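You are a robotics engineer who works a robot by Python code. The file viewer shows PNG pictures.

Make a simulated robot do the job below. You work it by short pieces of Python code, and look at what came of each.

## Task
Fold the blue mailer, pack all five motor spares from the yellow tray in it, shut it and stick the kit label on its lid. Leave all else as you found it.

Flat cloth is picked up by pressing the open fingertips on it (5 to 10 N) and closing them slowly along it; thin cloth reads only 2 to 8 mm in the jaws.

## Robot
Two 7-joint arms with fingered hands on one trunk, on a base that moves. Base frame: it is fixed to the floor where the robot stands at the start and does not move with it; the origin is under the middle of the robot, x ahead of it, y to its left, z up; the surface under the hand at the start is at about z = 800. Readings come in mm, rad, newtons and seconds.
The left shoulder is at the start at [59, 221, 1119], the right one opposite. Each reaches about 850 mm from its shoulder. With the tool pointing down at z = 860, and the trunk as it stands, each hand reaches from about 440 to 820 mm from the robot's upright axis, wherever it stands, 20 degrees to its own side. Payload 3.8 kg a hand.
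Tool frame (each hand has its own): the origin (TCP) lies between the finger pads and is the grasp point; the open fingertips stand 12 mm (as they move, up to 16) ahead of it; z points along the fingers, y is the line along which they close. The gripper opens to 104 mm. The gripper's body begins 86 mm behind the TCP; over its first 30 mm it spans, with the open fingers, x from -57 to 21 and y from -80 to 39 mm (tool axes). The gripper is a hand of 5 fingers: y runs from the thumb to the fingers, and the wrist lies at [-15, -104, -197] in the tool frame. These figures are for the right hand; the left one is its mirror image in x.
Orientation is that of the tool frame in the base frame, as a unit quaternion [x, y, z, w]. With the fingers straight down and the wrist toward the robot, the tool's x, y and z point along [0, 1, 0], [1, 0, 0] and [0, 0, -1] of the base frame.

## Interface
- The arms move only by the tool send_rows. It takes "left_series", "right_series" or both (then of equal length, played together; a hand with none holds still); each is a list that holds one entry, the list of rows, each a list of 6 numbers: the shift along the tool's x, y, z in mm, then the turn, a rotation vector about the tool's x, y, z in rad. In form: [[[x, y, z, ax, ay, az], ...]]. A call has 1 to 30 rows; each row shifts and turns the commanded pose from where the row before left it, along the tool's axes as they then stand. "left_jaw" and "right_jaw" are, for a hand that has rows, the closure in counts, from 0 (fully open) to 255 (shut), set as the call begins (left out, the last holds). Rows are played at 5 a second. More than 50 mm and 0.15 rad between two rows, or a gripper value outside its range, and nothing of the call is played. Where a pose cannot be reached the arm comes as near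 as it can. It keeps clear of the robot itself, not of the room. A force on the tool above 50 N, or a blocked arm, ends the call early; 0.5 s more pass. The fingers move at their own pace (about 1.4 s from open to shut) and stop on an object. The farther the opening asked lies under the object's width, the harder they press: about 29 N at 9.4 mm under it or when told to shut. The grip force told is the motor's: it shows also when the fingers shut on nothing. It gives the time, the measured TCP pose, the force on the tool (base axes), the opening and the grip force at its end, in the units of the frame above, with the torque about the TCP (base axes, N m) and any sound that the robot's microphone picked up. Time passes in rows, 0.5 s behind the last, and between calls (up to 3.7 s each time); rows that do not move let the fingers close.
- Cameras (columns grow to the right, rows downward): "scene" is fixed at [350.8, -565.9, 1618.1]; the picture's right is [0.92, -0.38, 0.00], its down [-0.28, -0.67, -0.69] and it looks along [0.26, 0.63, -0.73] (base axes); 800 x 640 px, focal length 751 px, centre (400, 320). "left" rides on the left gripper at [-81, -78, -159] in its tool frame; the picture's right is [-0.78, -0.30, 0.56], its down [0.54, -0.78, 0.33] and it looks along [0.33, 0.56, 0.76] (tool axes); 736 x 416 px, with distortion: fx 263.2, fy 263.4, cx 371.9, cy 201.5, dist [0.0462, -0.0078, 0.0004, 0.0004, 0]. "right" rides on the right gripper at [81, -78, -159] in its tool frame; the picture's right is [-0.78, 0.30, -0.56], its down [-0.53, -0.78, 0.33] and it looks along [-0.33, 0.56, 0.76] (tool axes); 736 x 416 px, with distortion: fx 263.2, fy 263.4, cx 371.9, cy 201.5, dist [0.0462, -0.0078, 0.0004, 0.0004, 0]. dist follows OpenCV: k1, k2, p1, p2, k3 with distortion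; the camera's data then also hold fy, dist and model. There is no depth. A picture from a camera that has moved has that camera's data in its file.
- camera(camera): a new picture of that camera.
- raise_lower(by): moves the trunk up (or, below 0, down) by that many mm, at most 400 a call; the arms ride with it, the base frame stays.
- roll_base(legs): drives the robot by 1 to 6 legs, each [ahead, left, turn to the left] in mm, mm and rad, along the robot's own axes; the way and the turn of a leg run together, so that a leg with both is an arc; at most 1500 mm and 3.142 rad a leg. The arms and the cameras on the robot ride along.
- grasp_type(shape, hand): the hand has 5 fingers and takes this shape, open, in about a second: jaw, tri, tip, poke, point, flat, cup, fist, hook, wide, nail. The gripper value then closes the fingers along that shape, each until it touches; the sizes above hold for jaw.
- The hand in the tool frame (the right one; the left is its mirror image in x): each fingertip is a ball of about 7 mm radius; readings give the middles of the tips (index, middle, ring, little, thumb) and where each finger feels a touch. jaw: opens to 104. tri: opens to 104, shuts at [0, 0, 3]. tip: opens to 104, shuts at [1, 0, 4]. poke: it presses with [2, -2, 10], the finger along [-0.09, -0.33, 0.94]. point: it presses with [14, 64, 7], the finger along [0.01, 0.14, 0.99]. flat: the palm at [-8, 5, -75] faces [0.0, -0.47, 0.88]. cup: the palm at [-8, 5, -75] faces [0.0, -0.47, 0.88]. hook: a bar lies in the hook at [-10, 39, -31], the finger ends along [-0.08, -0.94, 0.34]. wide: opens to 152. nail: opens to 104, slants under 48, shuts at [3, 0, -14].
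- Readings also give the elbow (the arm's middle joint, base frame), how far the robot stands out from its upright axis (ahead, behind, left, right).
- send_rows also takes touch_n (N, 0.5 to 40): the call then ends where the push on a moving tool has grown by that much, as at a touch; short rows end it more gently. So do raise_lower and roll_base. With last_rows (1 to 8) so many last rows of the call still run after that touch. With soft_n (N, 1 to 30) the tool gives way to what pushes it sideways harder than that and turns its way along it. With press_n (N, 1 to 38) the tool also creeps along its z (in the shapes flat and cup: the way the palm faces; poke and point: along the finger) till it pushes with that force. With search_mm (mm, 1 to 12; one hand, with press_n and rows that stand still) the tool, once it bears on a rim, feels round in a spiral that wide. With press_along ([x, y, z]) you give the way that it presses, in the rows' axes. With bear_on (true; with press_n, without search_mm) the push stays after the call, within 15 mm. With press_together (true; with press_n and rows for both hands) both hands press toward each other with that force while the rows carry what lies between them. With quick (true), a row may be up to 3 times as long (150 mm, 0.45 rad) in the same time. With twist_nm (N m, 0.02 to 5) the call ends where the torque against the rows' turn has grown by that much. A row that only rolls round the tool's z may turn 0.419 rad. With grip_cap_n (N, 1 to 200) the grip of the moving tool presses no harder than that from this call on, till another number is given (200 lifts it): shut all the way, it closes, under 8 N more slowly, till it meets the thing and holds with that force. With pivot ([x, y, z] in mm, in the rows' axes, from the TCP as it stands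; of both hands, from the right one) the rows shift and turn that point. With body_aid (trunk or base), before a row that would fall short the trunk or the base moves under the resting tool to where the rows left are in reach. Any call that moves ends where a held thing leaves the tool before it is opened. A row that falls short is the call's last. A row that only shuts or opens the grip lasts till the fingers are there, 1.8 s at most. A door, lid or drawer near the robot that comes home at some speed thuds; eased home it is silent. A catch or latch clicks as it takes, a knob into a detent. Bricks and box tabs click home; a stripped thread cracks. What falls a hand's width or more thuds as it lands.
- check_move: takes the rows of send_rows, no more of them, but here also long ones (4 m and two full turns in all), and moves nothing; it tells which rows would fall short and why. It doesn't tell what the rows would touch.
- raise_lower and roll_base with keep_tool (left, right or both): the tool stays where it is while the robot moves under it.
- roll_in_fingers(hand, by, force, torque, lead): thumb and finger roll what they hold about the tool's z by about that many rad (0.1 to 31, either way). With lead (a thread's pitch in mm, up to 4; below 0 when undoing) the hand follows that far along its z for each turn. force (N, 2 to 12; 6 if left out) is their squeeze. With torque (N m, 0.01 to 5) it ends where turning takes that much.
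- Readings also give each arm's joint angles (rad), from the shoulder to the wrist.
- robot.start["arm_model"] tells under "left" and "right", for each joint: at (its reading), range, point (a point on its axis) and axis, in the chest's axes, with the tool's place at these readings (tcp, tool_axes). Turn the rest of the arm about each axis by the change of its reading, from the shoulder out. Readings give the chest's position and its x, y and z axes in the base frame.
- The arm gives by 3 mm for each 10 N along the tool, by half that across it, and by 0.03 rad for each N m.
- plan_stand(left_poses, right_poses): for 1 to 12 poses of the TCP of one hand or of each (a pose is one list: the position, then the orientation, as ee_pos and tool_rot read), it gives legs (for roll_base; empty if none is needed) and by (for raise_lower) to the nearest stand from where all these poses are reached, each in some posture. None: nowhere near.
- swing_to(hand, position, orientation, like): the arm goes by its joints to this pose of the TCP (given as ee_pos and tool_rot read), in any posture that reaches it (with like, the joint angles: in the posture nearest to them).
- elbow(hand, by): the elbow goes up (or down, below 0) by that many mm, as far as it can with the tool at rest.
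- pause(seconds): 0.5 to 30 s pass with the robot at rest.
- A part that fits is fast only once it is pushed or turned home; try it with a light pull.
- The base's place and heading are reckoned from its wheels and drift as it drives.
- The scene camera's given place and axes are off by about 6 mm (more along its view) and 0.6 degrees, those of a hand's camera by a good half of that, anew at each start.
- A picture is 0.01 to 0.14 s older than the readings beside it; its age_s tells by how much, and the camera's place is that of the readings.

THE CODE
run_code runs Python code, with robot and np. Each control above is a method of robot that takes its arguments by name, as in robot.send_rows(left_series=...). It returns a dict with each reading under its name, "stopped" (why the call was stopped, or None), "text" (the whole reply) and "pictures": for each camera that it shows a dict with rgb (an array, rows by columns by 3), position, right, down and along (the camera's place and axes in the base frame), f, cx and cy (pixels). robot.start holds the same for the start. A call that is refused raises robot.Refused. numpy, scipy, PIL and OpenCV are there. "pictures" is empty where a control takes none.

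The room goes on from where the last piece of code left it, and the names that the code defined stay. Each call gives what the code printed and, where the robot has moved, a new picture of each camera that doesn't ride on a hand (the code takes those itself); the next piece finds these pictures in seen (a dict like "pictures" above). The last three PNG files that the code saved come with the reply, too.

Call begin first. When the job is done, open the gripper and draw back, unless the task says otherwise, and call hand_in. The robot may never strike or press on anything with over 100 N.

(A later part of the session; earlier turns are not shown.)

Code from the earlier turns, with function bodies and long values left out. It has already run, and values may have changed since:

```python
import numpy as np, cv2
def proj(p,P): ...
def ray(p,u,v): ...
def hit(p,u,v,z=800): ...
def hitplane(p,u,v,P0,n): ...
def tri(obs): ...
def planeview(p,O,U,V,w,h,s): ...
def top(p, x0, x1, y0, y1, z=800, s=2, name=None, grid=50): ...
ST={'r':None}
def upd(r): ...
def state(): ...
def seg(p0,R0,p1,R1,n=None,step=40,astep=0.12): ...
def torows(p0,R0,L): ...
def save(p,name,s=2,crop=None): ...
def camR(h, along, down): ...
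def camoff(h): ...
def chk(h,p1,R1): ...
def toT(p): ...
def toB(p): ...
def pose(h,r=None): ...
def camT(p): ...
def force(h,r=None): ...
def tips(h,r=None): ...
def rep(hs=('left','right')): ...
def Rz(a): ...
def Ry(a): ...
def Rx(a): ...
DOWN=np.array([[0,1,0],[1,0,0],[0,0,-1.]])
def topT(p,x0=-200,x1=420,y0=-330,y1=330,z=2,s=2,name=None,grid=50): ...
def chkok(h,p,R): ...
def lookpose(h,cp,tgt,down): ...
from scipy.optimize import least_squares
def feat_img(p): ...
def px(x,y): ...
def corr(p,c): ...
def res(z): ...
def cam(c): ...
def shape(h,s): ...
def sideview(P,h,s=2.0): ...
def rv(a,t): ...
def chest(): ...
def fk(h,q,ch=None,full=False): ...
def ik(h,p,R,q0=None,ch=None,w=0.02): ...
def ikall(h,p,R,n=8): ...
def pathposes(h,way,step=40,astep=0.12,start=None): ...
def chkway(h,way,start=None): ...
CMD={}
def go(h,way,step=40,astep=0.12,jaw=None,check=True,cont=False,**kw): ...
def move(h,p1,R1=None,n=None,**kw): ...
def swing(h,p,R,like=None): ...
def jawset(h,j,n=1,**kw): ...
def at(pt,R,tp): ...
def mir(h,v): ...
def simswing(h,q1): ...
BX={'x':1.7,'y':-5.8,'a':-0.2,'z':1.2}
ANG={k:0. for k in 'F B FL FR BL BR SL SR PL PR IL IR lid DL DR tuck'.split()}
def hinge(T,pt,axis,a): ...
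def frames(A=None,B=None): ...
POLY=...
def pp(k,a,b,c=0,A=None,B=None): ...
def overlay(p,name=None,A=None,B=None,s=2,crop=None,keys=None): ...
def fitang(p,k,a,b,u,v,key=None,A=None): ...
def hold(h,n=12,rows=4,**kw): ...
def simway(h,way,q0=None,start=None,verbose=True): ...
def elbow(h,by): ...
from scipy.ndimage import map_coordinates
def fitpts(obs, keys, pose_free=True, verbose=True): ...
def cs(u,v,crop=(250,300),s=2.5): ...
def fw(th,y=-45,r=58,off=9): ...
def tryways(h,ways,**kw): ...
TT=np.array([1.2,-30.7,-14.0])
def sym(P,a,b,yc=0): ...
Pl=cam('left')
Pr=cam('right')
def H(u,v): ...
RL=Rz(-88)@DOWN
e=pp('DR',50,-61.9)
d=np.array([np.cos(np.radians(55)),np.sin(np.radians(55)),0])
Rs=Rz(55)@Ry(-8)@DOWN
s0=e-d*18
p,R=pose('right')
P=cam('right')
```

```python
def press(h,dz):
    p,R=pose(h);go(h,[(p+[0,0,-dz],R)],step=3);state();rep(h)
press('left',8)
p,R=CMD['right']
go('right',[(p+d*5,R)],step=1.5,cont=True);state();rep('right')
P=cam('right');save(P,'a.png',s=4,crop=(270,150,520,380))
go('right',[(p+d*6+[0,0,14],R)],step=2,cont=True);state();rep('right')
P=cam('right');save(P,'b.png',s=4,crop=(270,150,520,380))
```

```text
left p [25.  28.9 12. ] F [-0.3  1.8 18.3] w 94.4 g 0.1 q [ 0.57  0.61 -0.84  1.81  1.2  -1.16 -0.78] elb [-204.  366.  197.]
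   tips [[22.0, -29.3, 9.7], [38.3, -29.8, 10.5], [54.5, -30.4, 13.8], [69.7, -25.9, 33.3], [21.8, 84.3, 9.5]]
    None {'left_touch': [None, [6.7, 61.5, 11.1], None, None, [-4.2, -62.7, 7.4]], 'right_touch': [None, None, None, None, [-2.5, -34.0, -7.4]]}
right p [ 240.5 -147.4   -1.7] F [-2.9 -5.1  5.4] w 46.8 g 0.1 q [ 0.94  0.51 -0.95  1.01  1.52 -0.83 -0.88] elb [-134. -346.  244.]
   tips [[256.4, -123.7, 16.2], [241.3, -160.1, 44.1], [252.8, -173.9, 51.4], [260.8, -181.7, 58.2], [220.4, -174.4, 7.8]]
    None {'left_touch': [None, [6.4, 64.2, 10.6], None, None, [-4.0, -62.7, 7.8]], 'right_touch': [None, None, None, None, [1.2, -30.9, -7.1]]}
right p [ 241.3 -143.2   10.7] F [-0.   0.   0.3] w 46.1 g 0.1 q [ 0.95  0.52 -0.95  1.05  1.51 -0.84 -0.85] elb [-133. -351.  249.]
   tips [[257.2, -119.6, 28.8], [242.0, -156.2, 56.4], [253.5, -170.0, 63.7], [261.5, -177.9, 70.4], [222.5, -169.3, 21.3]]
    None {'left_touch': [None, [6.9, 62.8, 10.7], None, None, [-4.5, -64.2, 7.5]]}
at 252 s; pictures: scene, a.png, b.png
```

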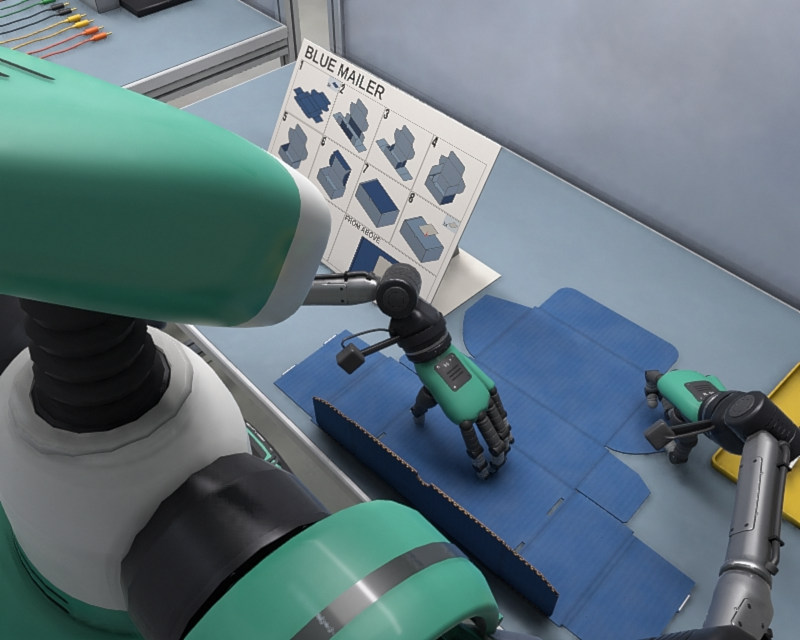

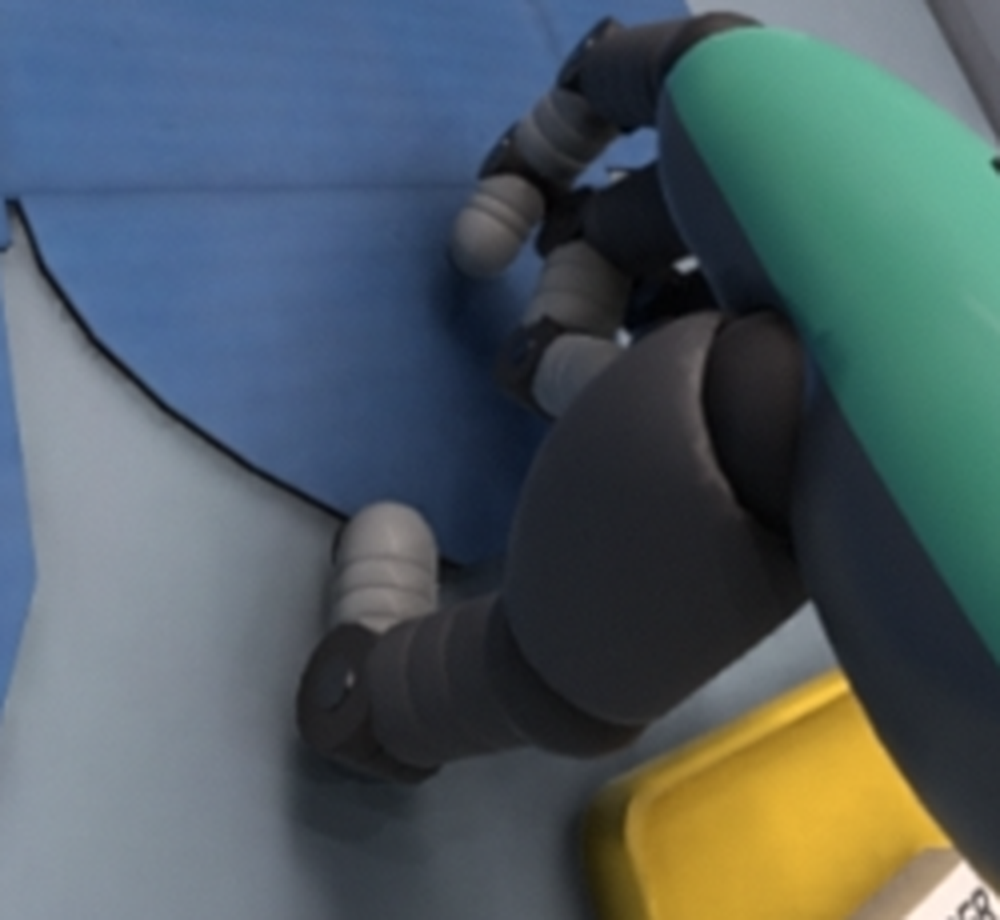

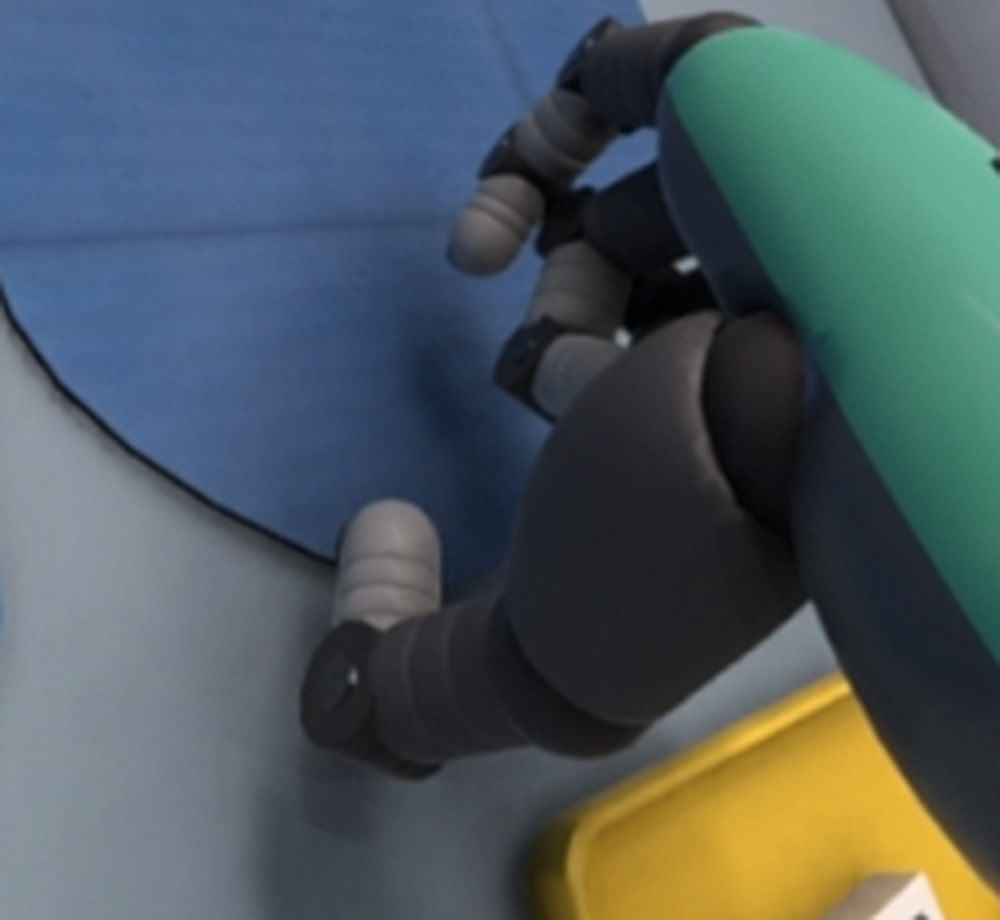

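```python
p,R=pose('right');go('right',[(p+[-10,-30,60],R)])
lib7=r'''
def blue(p):
    a=p['rgb'].astype(np.float32);return cv2.GaussianBlur((a[...,2]-a[...,0])/(a.sum(2)+30),(0,0),0.7)
def autofit(pics,panels,keys=(),pose_free=True,rng=(14,8,4,3),verbose=True):
    # fits free (silhouette) edges of the given panels: blue inside, not blue outside
    Bs=[blue(p) for p in pics];S=[]
    for k in panels:
        pl=np.array(POLY[k],float);c=pl.mean(0)
        for i in range(len(pl)):
            a,b=pl[i],pl[(i+1)%len(pl)];L=np.linalg.norm(b-a)
            if L<10: continue
            t=(b-a)/L;n=np.array([t[1],-t[0]]);n*=np.sign(n@((a+b)/2-c))
            for s_ in np.arange(4,L-3,6): S.append((k,a+t*s_,t,n))
    def geo(x):
        Fm=frames(dict(zip(keys,x[3:])),dict(x=x[0],y=x[1],a=x[2]))
        f=lambda k,q:(Fm[k]@[q[0],q[1],0,1])[:3]
        return np.array([f(k,q) for k,q,t,n in S]),Fm
    x=np.array([BX['x'],BX['y'],BX['a']]+[ANG[k] for k in keys],float);x0=x.copy()
    for R_ in rng:
        X,Fm=geo(x);Xt=X+np.array([Fm[k][:3,:2]@t for k,q,t,n in S]);Xn=X+np.array([Fm[k][:3,:2]@n for k,q,t,n in S]);M=[]
        for p,B in zip(pics,Bs):
            u=proj(p,X);t=proj(p,Xt)-u;n=np.c_[t[:,1],-t[:,0]];n/=np.linalg.norm(n,axis=1)[:,None];n*=np.sign(((proj(p,Xn)-u)*n).sum(1))[:,None]
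            o=np.arange(-R_-2,R_+2.1,0.5);Q=np.nan_to_num(u[:,None]+o[None,:,None]*n[:,None],nan=-50)
            v=map_coordinates(B,[Q[...,1],Q[...,0]],order=1,cval=np.nan)
            g=v[:,:-8]-v[:,8:];g=np.where((v[:,:-8]>0.17)&(v[:,8:]<0.15)&(v[:,8:]>-0.03),g,0);g=np.nan_to_num(g)
            g2=np.nan_to_num(v[:,3:-5]-v[:,5:-3])*(g>0.08);j=g2.argmax(1);ok=(g2.max(1)>0.02)
            M.append((p,np.where(ok)[0],(u+o[j+4][:,None]*n)[ok],n[ok]))
        def f(x):
            X,_=geo(x);pr=(x-x0)*0.02
            if not pose_free: pr[:3]*=2000
            return np.concatenate([np.nan_to_num(((proj(p,X[i])-uv)*n).sum(1)) for p,i,uv,n in M if len(i)]+[pr])
        s=least_squares(f,x,loss='cauchy',f_scale=max(1,R_/4));x=s.x
    BX.update(x=x[0],y=x[1],a=x[2]);ANG.update(dict(zip(keys,x[3:])))
    if verbose: print({k:round(float(v),1) for k,v in BX.items()},{k:round(float(ANG[k]),1) for k in keys},'n',[len(m[1]) for m in M],'med',np.median(np.abs(s.fun)).round(2))
'''
open('lib7.py','w').write(lib7); exec(lib7)
Pl=cam('left');Pr=cam('right');Ps=cam('scene')
FLAT=['IL','IR','DL','DR','tuck','BL','BR']
BX.update(a=4);autofit([Ps],FLAT);Bs_=dict(BX)
autofit([Pl,Pr],FLAT)
overlay(Ps,'a.png',B=Bs_,crop=(250,260,750,640),s=2.5);overlay(Pr,'b.png')
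```

```text
{'x': 7.8, 'y': -7.7, 'a': 3.6, 'z': 1.2} {} n [211] med 0.01
{'x': 6.1, 'y': -9.0, 'a': 3.4, 'z': 1.2} {} n [56, 137] med 0.89
at 255 s; pictures: scene, a.png, b.png
```

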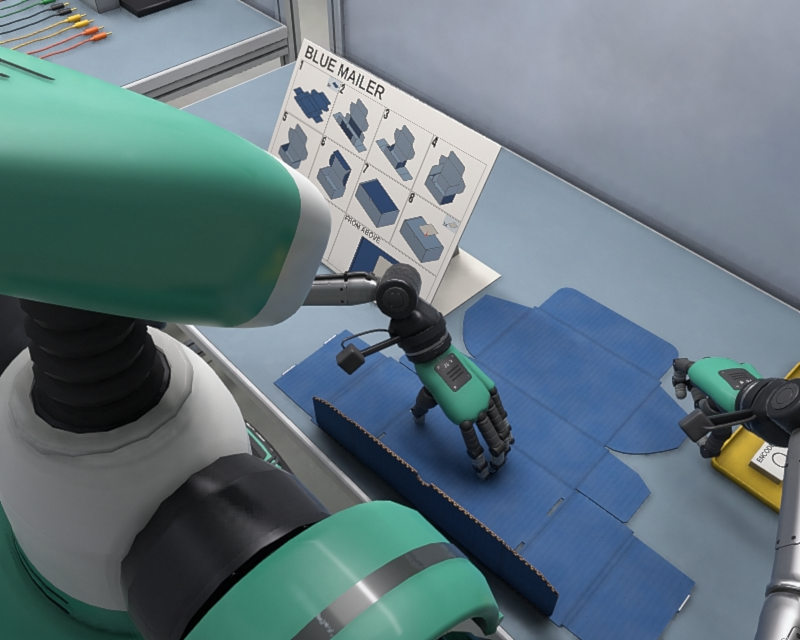

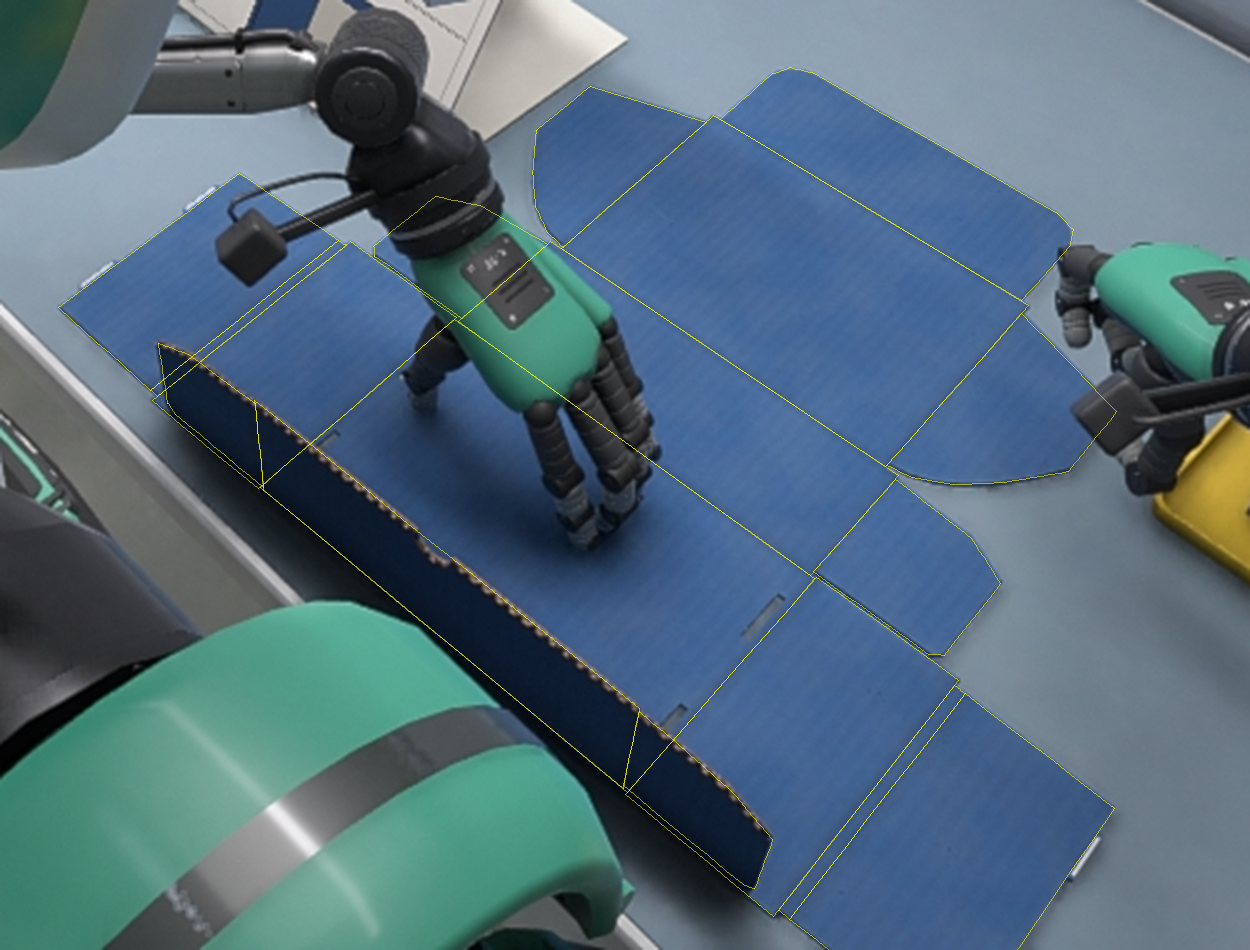

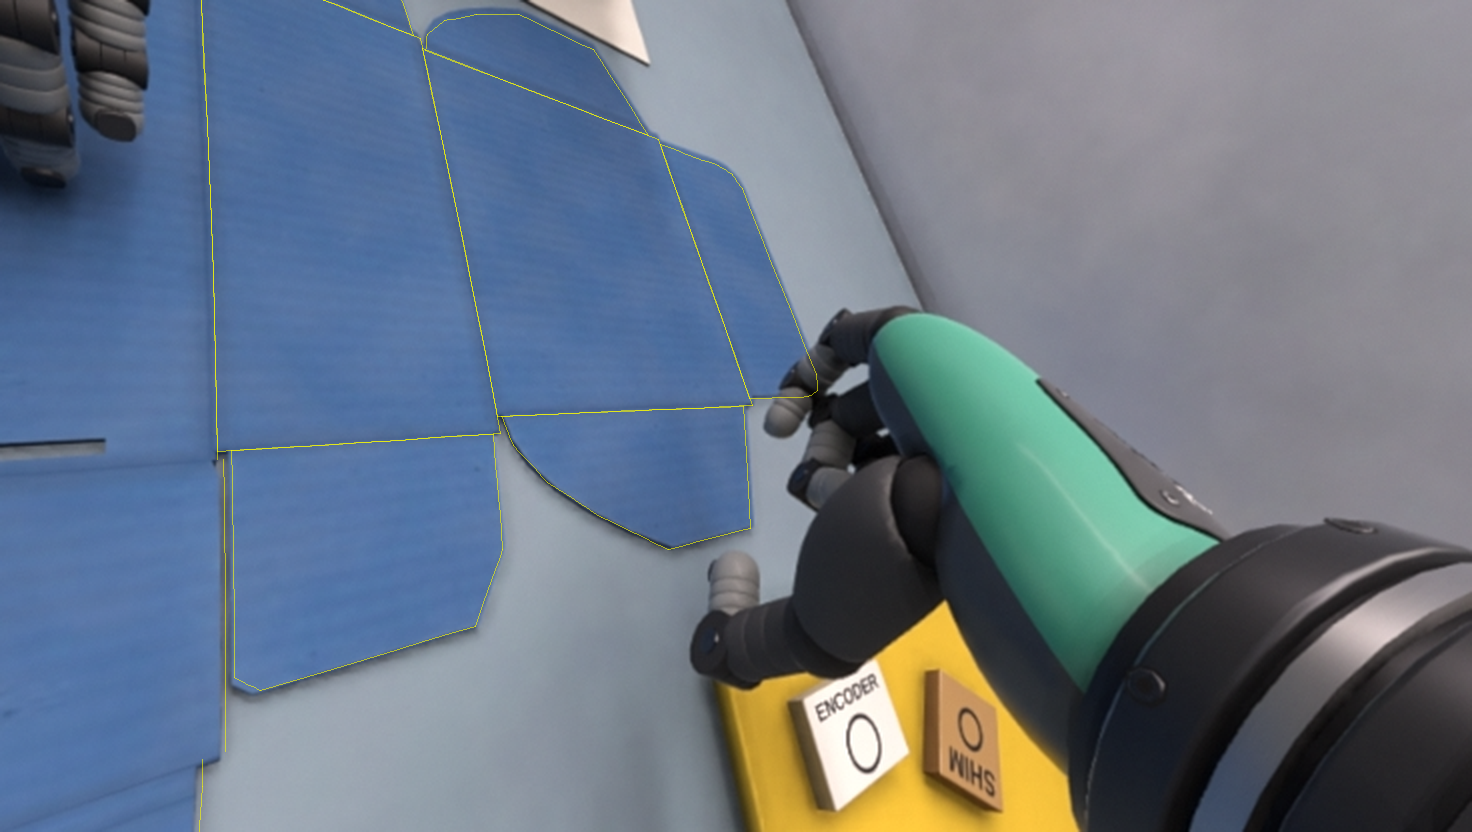

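```python
def dragway(h,tx,ty,ta,n=6,dz=0):
    p,R=CMD[h];c=np.array([BX['x'],BX['y'],0]);w=[]
    for s_ in np.linspace(0,1,n+1)[1:]:
        Q=Rz((ta-BX['a'])*s_);w.append((c+(np.array([tx,ty,0])-c)*s_+Q@(p-c)+[0,0,dz],Q@R))
    return w
p,R=CMD['left'];go('left',[(p+[0,0,3],R)],cont=True)
go('left',dragway('left',0,-9,-0.3),step=4,cont=True);state();rep('left')
p,R=pose('left');go('left',[(p+[0,0,25],R)],step=10)
BX.update(x=0,y=-9,a=0);autofit([cam('scene')],FLAT);autofit([cam('left'),cam('right')],FLAT)
go('left',[([10,30,130],RL)])
Rp=Rz(0)@DOWN
w=pp('F',-62,5);print(w)
print(chkway('left',[([w[0],w[1]+22,135],Rp),([w[0],w[1]+22,62],Rp),([w[0]+40,w[1]+22,210],Ry(15)@Rp)]))
```

```text
left p [23.2 27.6 13.6] F [ 1.   1.6 12.4] w 94.0 g 0.1 q [ 0.58  0.61 -0.85  1.79  1.24 -1.19 -0.84] elb [-201.  364.  194.]
   tips [[16.7, -30.3, 11.8], [31.8, -30.5, 11.2], [49.0, -33.2, 15.9], [64.6, -29.4, 35.3], [24.8, 84.3, 11.5]]
    None {'left_touch': [None, [7.1, 59.6, 11.9], None, None, [-4.0, -63.5, 7.6]]}
{'x': 7.9, 'y': -7.7, 'a': 3.6, 'z': 1.2} {} n [203] med 0.02
{'x': 6.9, 'y': -8.3, 'a': 3.3, 'z': 1.2} {} n [48, 140] med 0.48
[-71.75300568  -7.79242284  63.17516918]
(True, 'every row is in reach')
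at 263 s; pictures: scene
```

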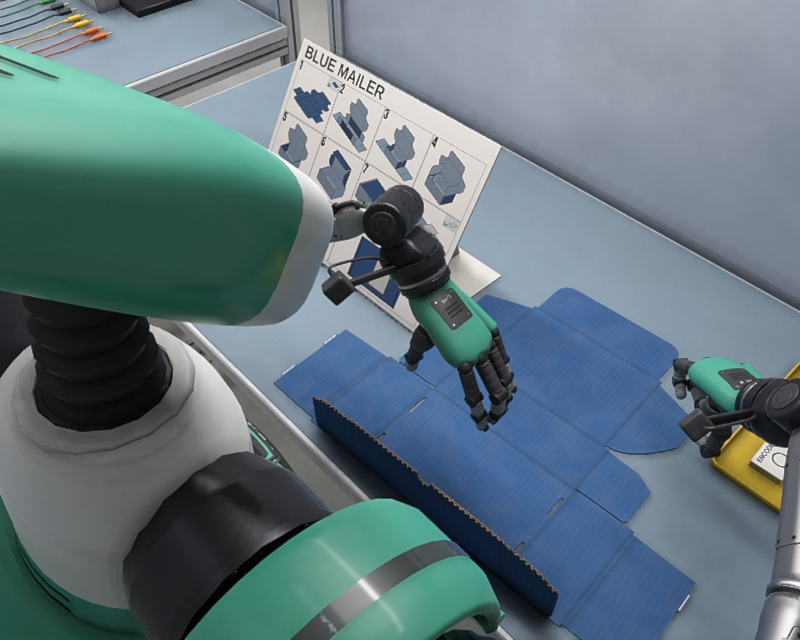

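```python
Rp=Rz(BX['a'])@DOWN
w=pp('F',-58,16);print(w)
go('left',[([w[0],w[1],135],Rp)],jaw=110);rep('left')
go('left',[(w,Rp)],step=15);rep('left')
save(cam('left'),'a.png')
jawset('left',255,3,grip_cap_n=12);state();rep('left')
save(cam('left'),'b.png')
```

```text
[-72.27350072   3.195839    59.17677117]
left p [-72.9   1.8 135.4] F [0.2 0.8 0.4] w 59.6 g 0.1 q [ 0.17  0.12 -0.95  2.43 -0.45 -1.99  0.78] elb [-296.  230.  117.]
   tips [[-36.9, -1.8, 131.1], [-37.0, 15.3, 131.9], [-36.0, 31.4, 135.6], [-36.7, 46.6, 146.8], [-111.1, -0.5, 132.2]]
left p [-72.2   3.   57.3] F [0.  0.6 0. ] w 59.6 g 0.0 q [ 0.04  0.25 -0.94  2.32 -0.44 -1.73  0.9 ] elb [-332.  268.  117.]
   tips [[-36.2, -1.0, 53.0], [-36.1, 16.2, 53.7], [-34.9, 32.3, 57.4], [-35.5, 47.5, 68.6], [-110.3, 1.1, 54.1]]
left p [-72.2   3.   57.1] F [-0.  -0.   0.3] w 0.0 g 11.7 q [ 0.04  0.25 -0.94  2.32 -0.44 -1.72  0.9 ] elb [-332.  268.  117.]
   tips [[-70.1, -3.7, 53.0], [-69.8, 12.6, 53.8], [-71.6, 29.4, 55.6], [-72.6, 44.8, 69.1], [-83.1, 2.1, 53.8]]
    None {'left_touch': [[-8.0, -3.1, 4.1], [9.6, -2.2, 3.2], [26.7, -2.7, 0.8], None, [-0.2, -5.9, 2.7]]}
at 274 s; pictures: scene, a.png, b.png
```

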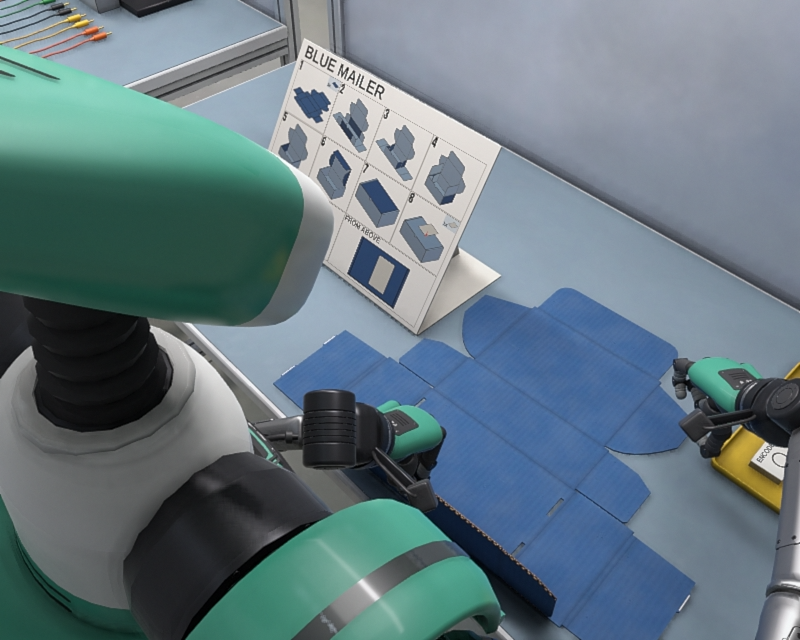

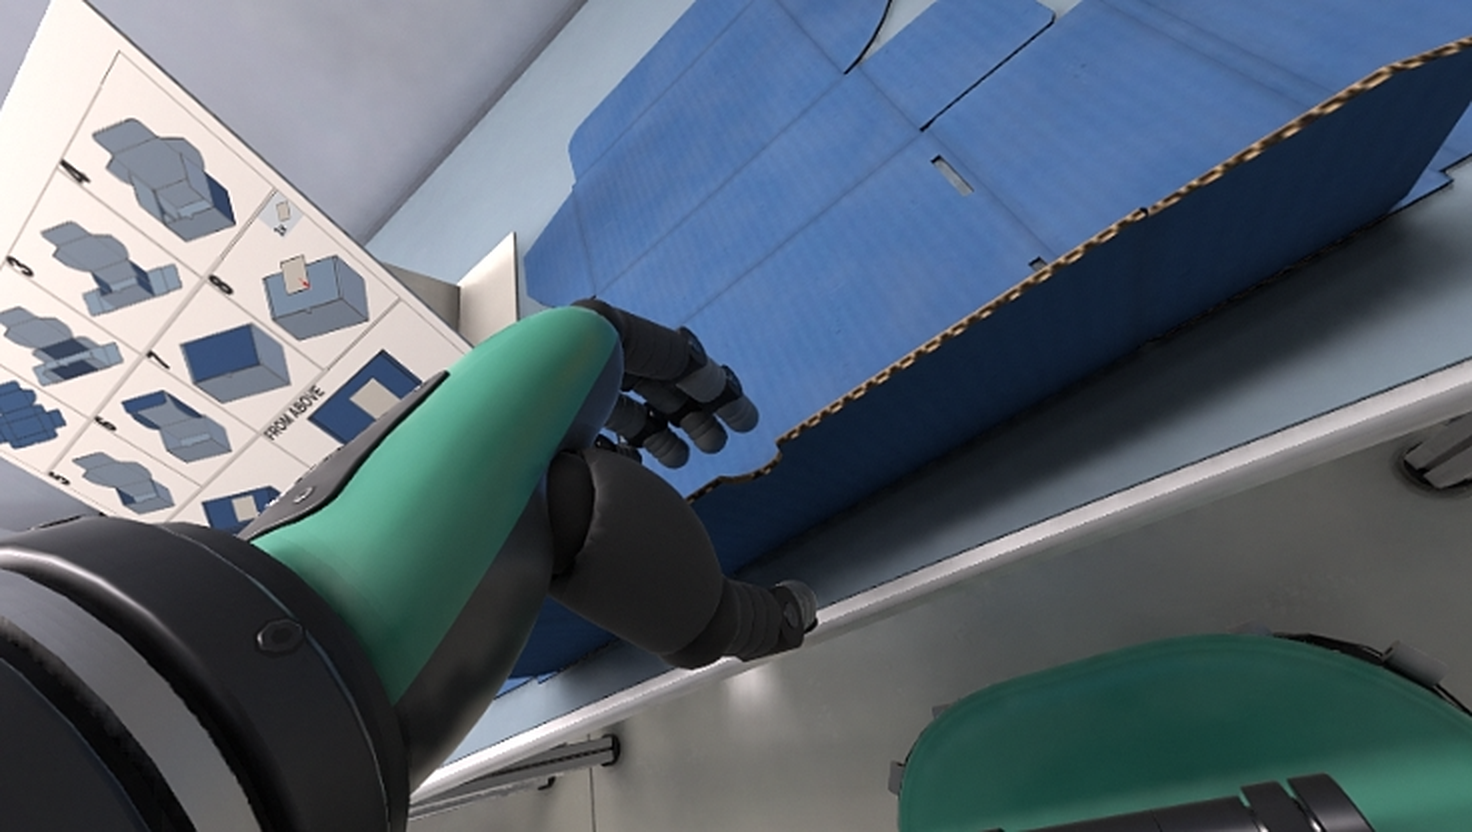

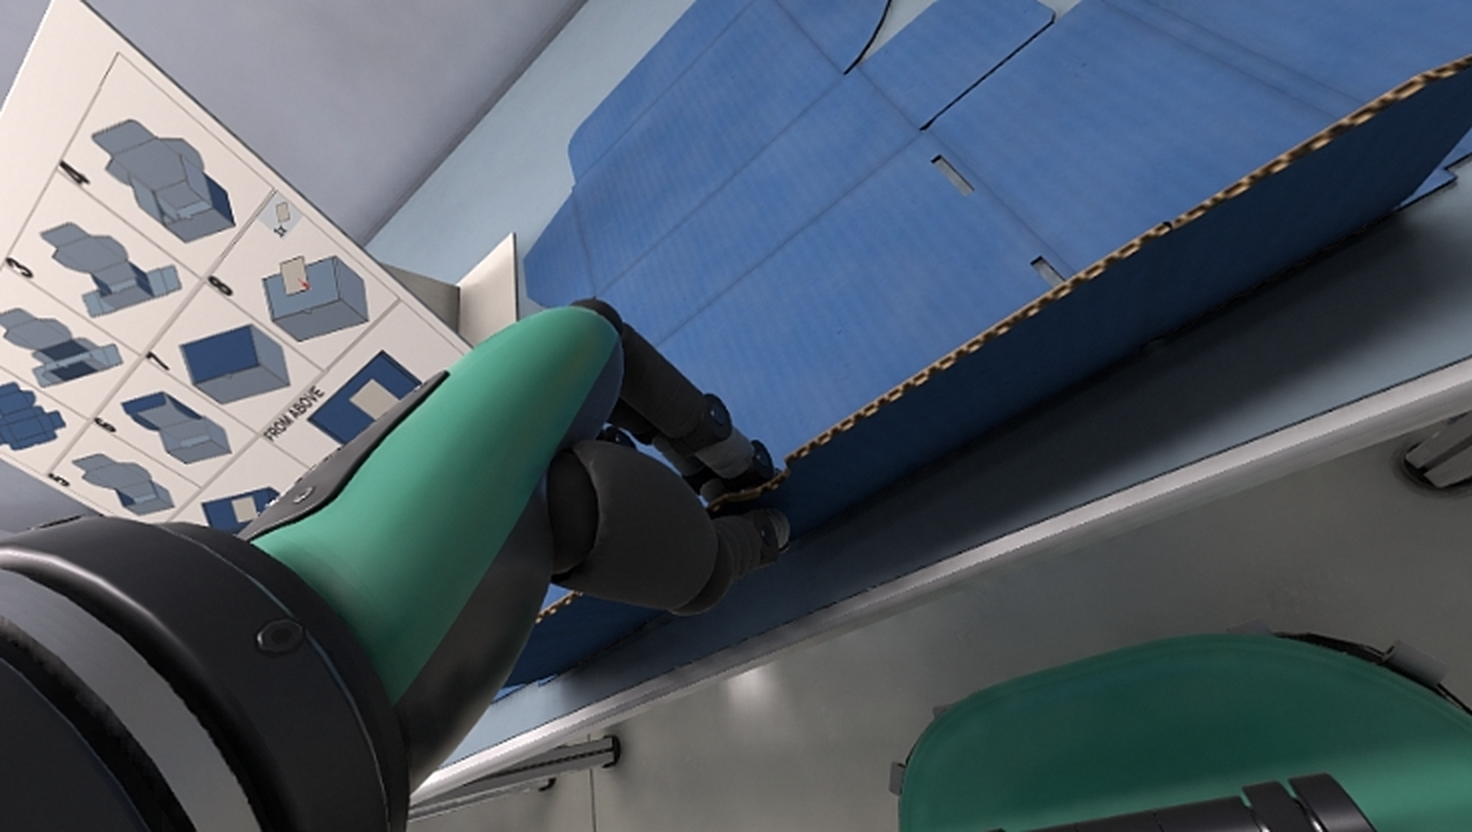

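```python
go('right',[([120,-260,120],Rz(50)@DOWN)]);shape('right','flat');state()
print(ST['r']['right_fingertips'])
CMD['left']=pose('left');p,R=CMD['left']
go('left',[(p+[0,0,12],R)],step=6,cont=True)
go('left',dragway('left',-10,-9,-0.5),step=5,cont=True);state();rep('left')
Ps=cam('scene');BX.update(x=-10,y=-8,a=0);autofit([Ps],['DL','DR','tuck'])
```

```text
[[11.2, 95.7, -24.5], [-11.0, 107.0, -19.0], [-33.6, 96.9, -22.9], [-54.4, 76.5, -35.9], [41.4, 56.8, -46.8]]
left p [-88.7   7.7  70.4] F [ 0.4  0.1 -0.6] w 0.0 g 11.8 q [ 0.02  0.29 -0.96  2.4  -0.42 -1.74  0.85] elb [-337.  278.  119.]
   tips [[-86.4, 0.6, 66.5], [-86.8, 19.0, 67.3], [-88.2, 34.7, 71.7], [-86.3, 49.4, 82.4], [-99.4, 7.9, 66.9]]
    None {'left_touch': [[-6.8, -1.8, 4.4], [10.0, -4.0, 3.5], [27.1, -4.1, -0.9], None, [-1.1, -5.8, 2.8]]}
{'x': -14.4, 'y': -3.1, 'a': 4.0, 'z': 1.2} {} n [114] med 0.03
at 281 s; pictures: scene
```

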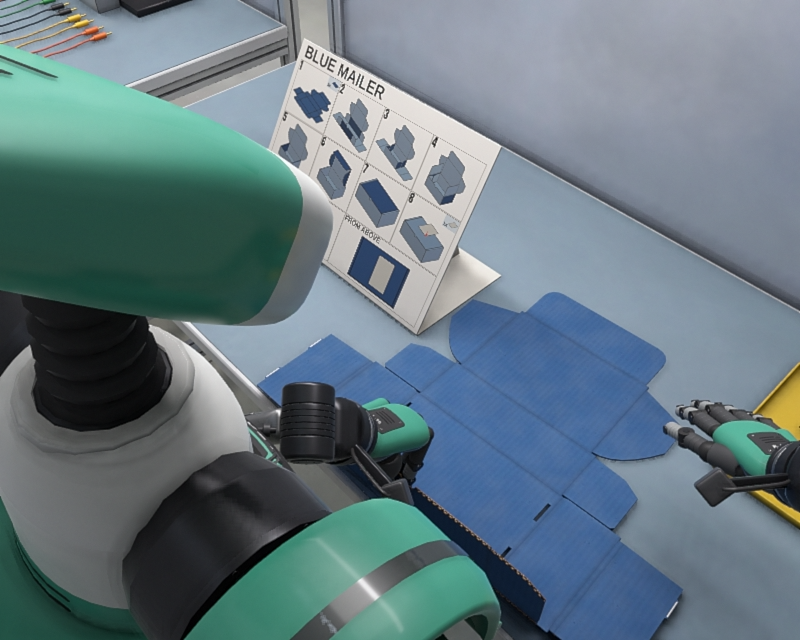

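```python
p,R=CMD['left']
for a in (-5,-10):
    go('left',[(p+[0,-8,0],Rz(a)@R)],step=3,astep=0.03,cont=True,grip_cap_n=25);state();rep('left');print(ST['r']['left_torque'])
    Ps=cam('scene');autofit([Ps],['DL','DR','tuck'])
    if BX['a']<1: break
```

```text
left p [-88.6  -1.6  69.7] F [ 0.2  0.2 -0.1] w 0.0 g 25.5 q [ 0.04  0.3  -0.96  2.4  -0.37 -1.7   0.8 ] elb [-335.  280.  120.]
   tips [[-84.8, -7.6, 66.3], [-85.8, 8.6, 66.8], [-85.2, 25.4, 70.0], [-82.7, 39.7, 81.7], [-98.0, -1.7, 66.5]]
    None {'left_touch': [[-6.8, -0.1, 4.0], [9.8, -4.3, 2.9], [26.2, -6.8, -0.7], None, [-0.7, -3.9, 2.7]]}
[0.05, -0.02, 0.09]
{'x': -13.5, 'y': -10.4, 'a': 4.6, 'z': 1.2} {} n [113] med 0.03
left p [-87.3  -0.2  70.4] F [-0.1  0.2 -0.4] w 0.0 g 25.3 q [ 0.04  0.34 -0.94  2.42 -0.3  -1.66  0.74] elb [-335.  294.  123.]
   tips [[-84.6, -7.3, 64.9], [-83.2, 9.8, 68.8], [-83.7, 26.9, 72.0], [-77.5, 40.4, 82.5], [-96.6, 0.6, 67.2]]
    None {'left_touch': [[-7.4, 0.1, 5.5], [10.2, -3.4, 2.1], [25.4, -7.5, -1.5], None, [0.9, -3.8, 3.1]]}
[-0.04, -0.03, 0.05]
{'x': -13.8, 'y': -14.0, 'a': 1.1, 'z': 1.2} {} n [111] med 0.1
at 284 s; pictures: scene
```

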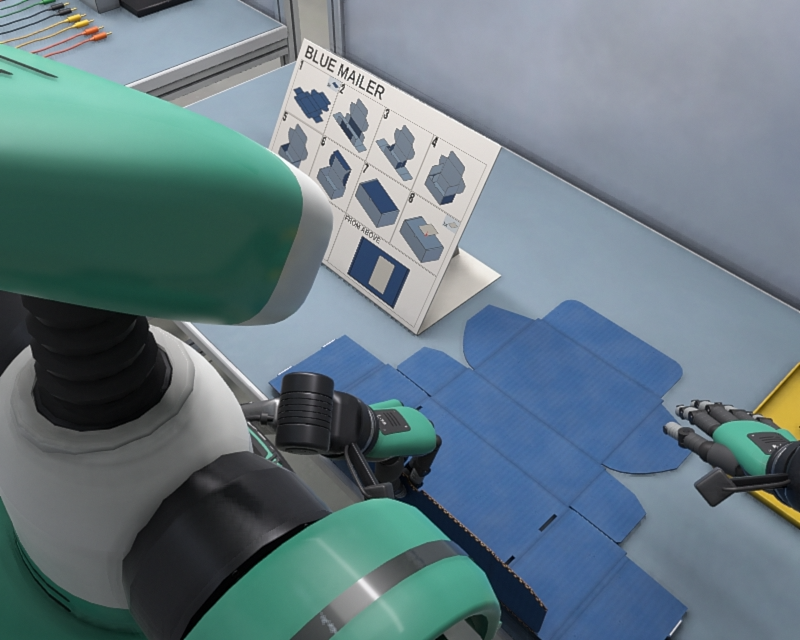

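```python
p,R=CMD['left'];R=Rz(5)@R
def liftway(phis):
    w=[]
    for ph in phis:
        q=Ry(ph)@np.array([-458,0,57.]);w.append((np.array([370+q[0],p[1],q[2]]),Ry(ph*0.25)@R))
    return w
w=liftway([4,8,12,15,18]);print(chkway('left',w))
go('left',w,step=15,cont=True);state();rep()
Pr=cam('right');save(Pr,'a.png')
```

```text
(True, 'every row is in reach')
left p [-47.7  -2.9 196.8] F [ 0.  -0.2 -0.8] w 0.0 g 24.8 q [ 1.68  0.56 -1.6   2.4   1.01 -1.64  1.74] elb [-75. 344. 414.]
   tips [[-45.6, -8.9, 192.9], [-44.9, 8.2, 193.8], [-44.0, 23.3, 196.1], [-40.8, 38.4, 208.5], [-57.0, -2.3, 194.0]]
right p [ 119.6 -258.8  120.4] F [ 0.1 -0.5  0. ] w 95.8 g 0.1 q [ 0.85  1.16 -0.86  1.78  1.54 -1.   -0.44] elb [-234. -484.  320.]
   tips [[172.6, -178.4, 145.3], [196.9, -184.0, 139.8], [207.1, -205.3, 144.2], [210.4, -237.2, 156.6], [124.4, -188.9, 167.5]]
    None {'left_touch': [[-6.0, -1.0, 4.4], [10.4, -2.1, 2.8], [26.2, -5.4, 0.0], None, [-0.3, -4.3, 2.8]]}
at 290 s; pictures: scene, a.png
```

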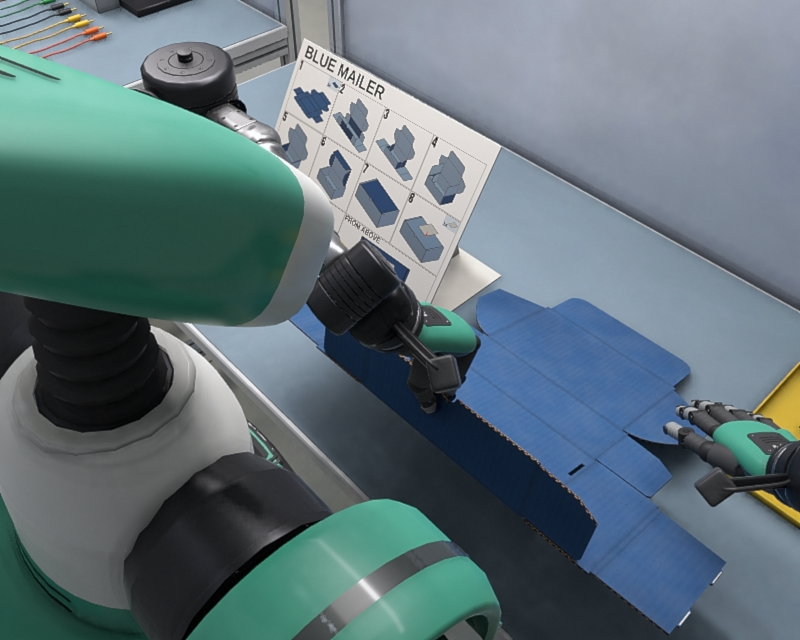

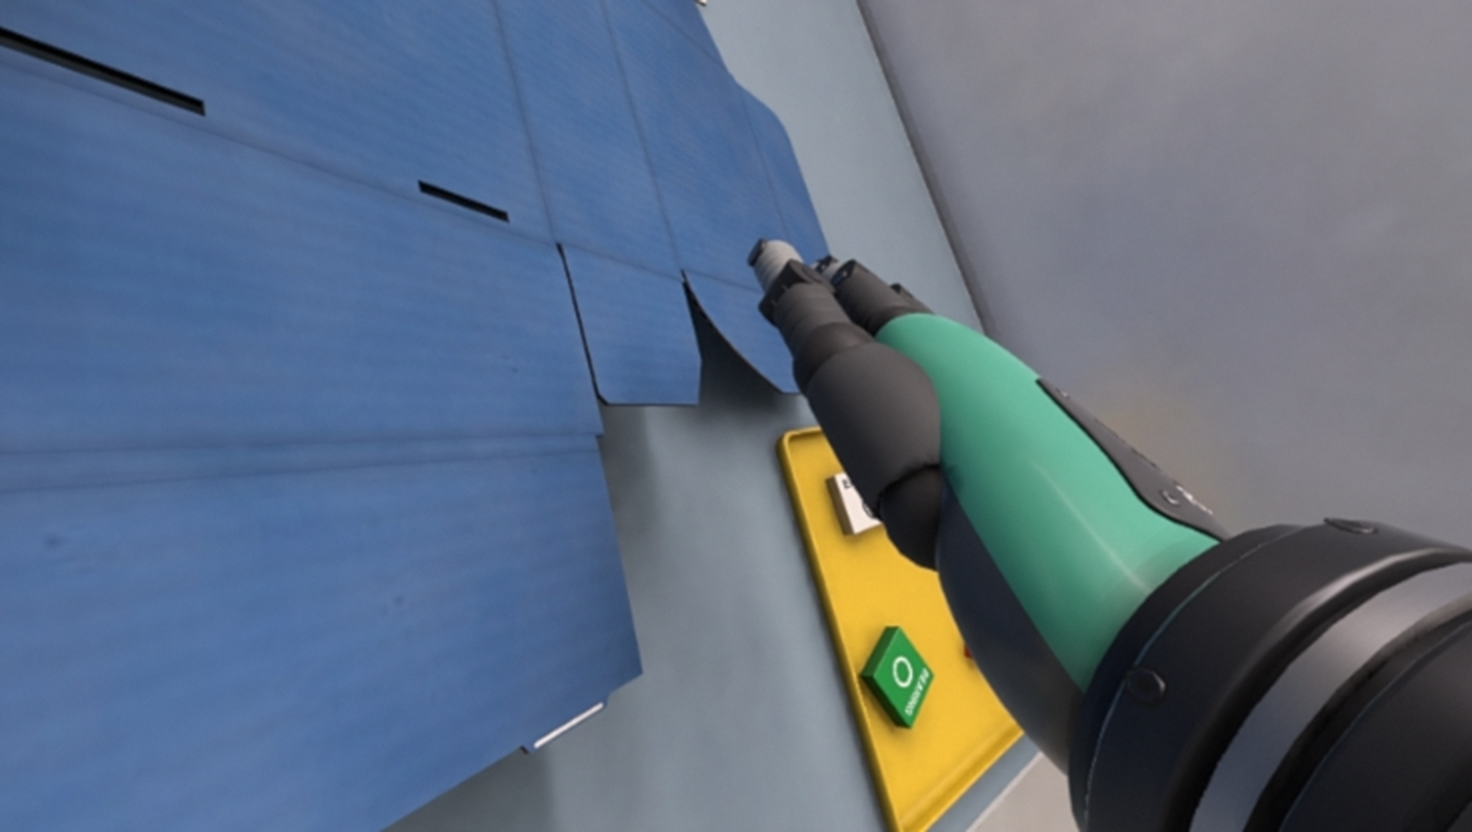

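```python
Ps=cam('scene');save(Ps,'a.png',s=5,crop=(560,340,780,600))
print('ear8',tri([(Ps,652,497),(Pr,*H(607,404))]))
print('ear62',tri([(Ps,672,477),(Pr,*H(697,404))]))
print('notch',tri([(Ps,628,435),(Pr,*H(683,272))]))
print('side corner',tri([(Ps,725,563),(Pr,*H(641,672))]))
```

```text
ear8 (array([  87.61065001, -210.4155816 ,   99.01992126]), [np.float64(1.3), np.float64(1.3)])
ear62 (array([ 148.86381992, -205.86766836,   67.90556537]), [np.float64(0.8), np.float64(0.8)])
notch (array([ 152.39318503, -138.51908548,   80.38078129]), [np.float64(0.0), np.float64(0.0)])
side corner (array([  76.41820259, -304.98636063,  101.78250763]), [np.float64(0.0), np.float64(0.0)])
at 290 s; pictures: a.png
```

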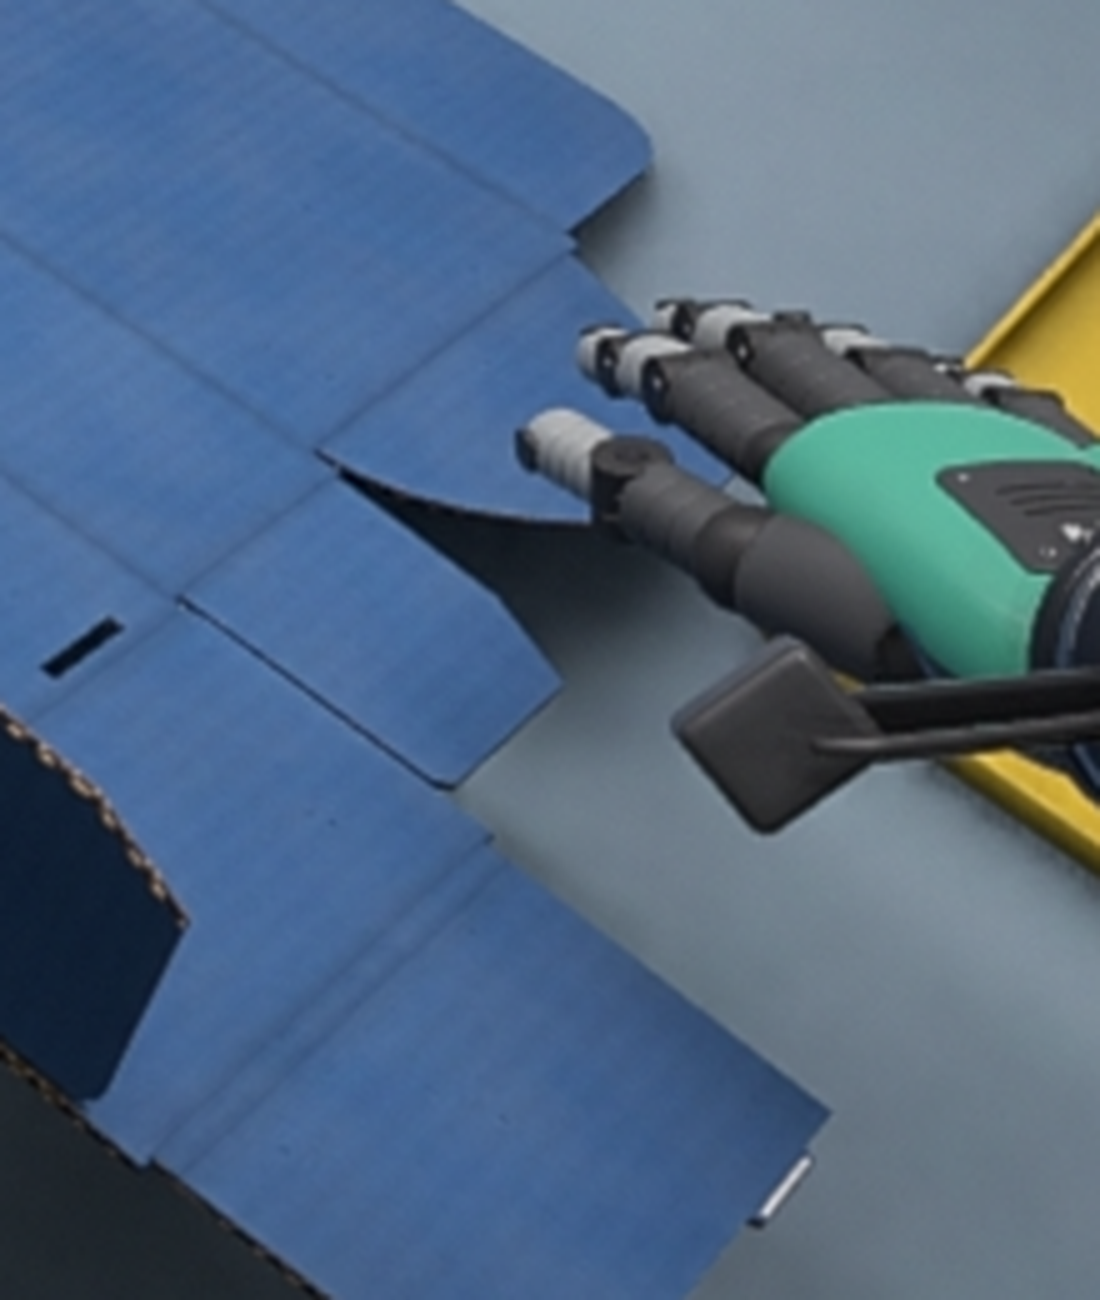

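```python
IT=np.array(ST['r']['right_fingertips'][0])
Rf=Rz(70)@Ry(-4)@DOWN
w=[at([195,-235,110],Rf,IT),at([195,-232,32],Rf,IT)]
w2=[at([205,-205,19],Rf,IT),at([220,-170,17],Rf,IT)]
print(chkway('right',w+w2))
go('right',w,step=20);rep('right')
save(cam('scene'),'a.png',s=4,crop=(560,340,800,620));save(cam('right'),'b.png')
```

```text
(True, 'every row is in reach')
right p [ 174.  -325.2   -0.5] F [-0.2 -0.2 -0.5] w 95.8 g 0.0 q [ 0.89  0.78 -0.84  0.94  1.8  -1.2  -1.44] elb [-172. -416.  268.]
   tips [[195.7, -233.2, 30.5], [220.5, -229.9, 25.7], [237.3, -246.6, 29.5], [251.1, -276.2, 40.4], [153.6, -260.8, 50.2]]
    None {'left_touch': [[-5.1, -0.9, 4.1], [11.6, -2.3, 3.3], [26.4, -4.4, -0.5], None, [0.1, -3.7, 3.1]]}
at 292 s; pictures: scene, a.png, b.png
```

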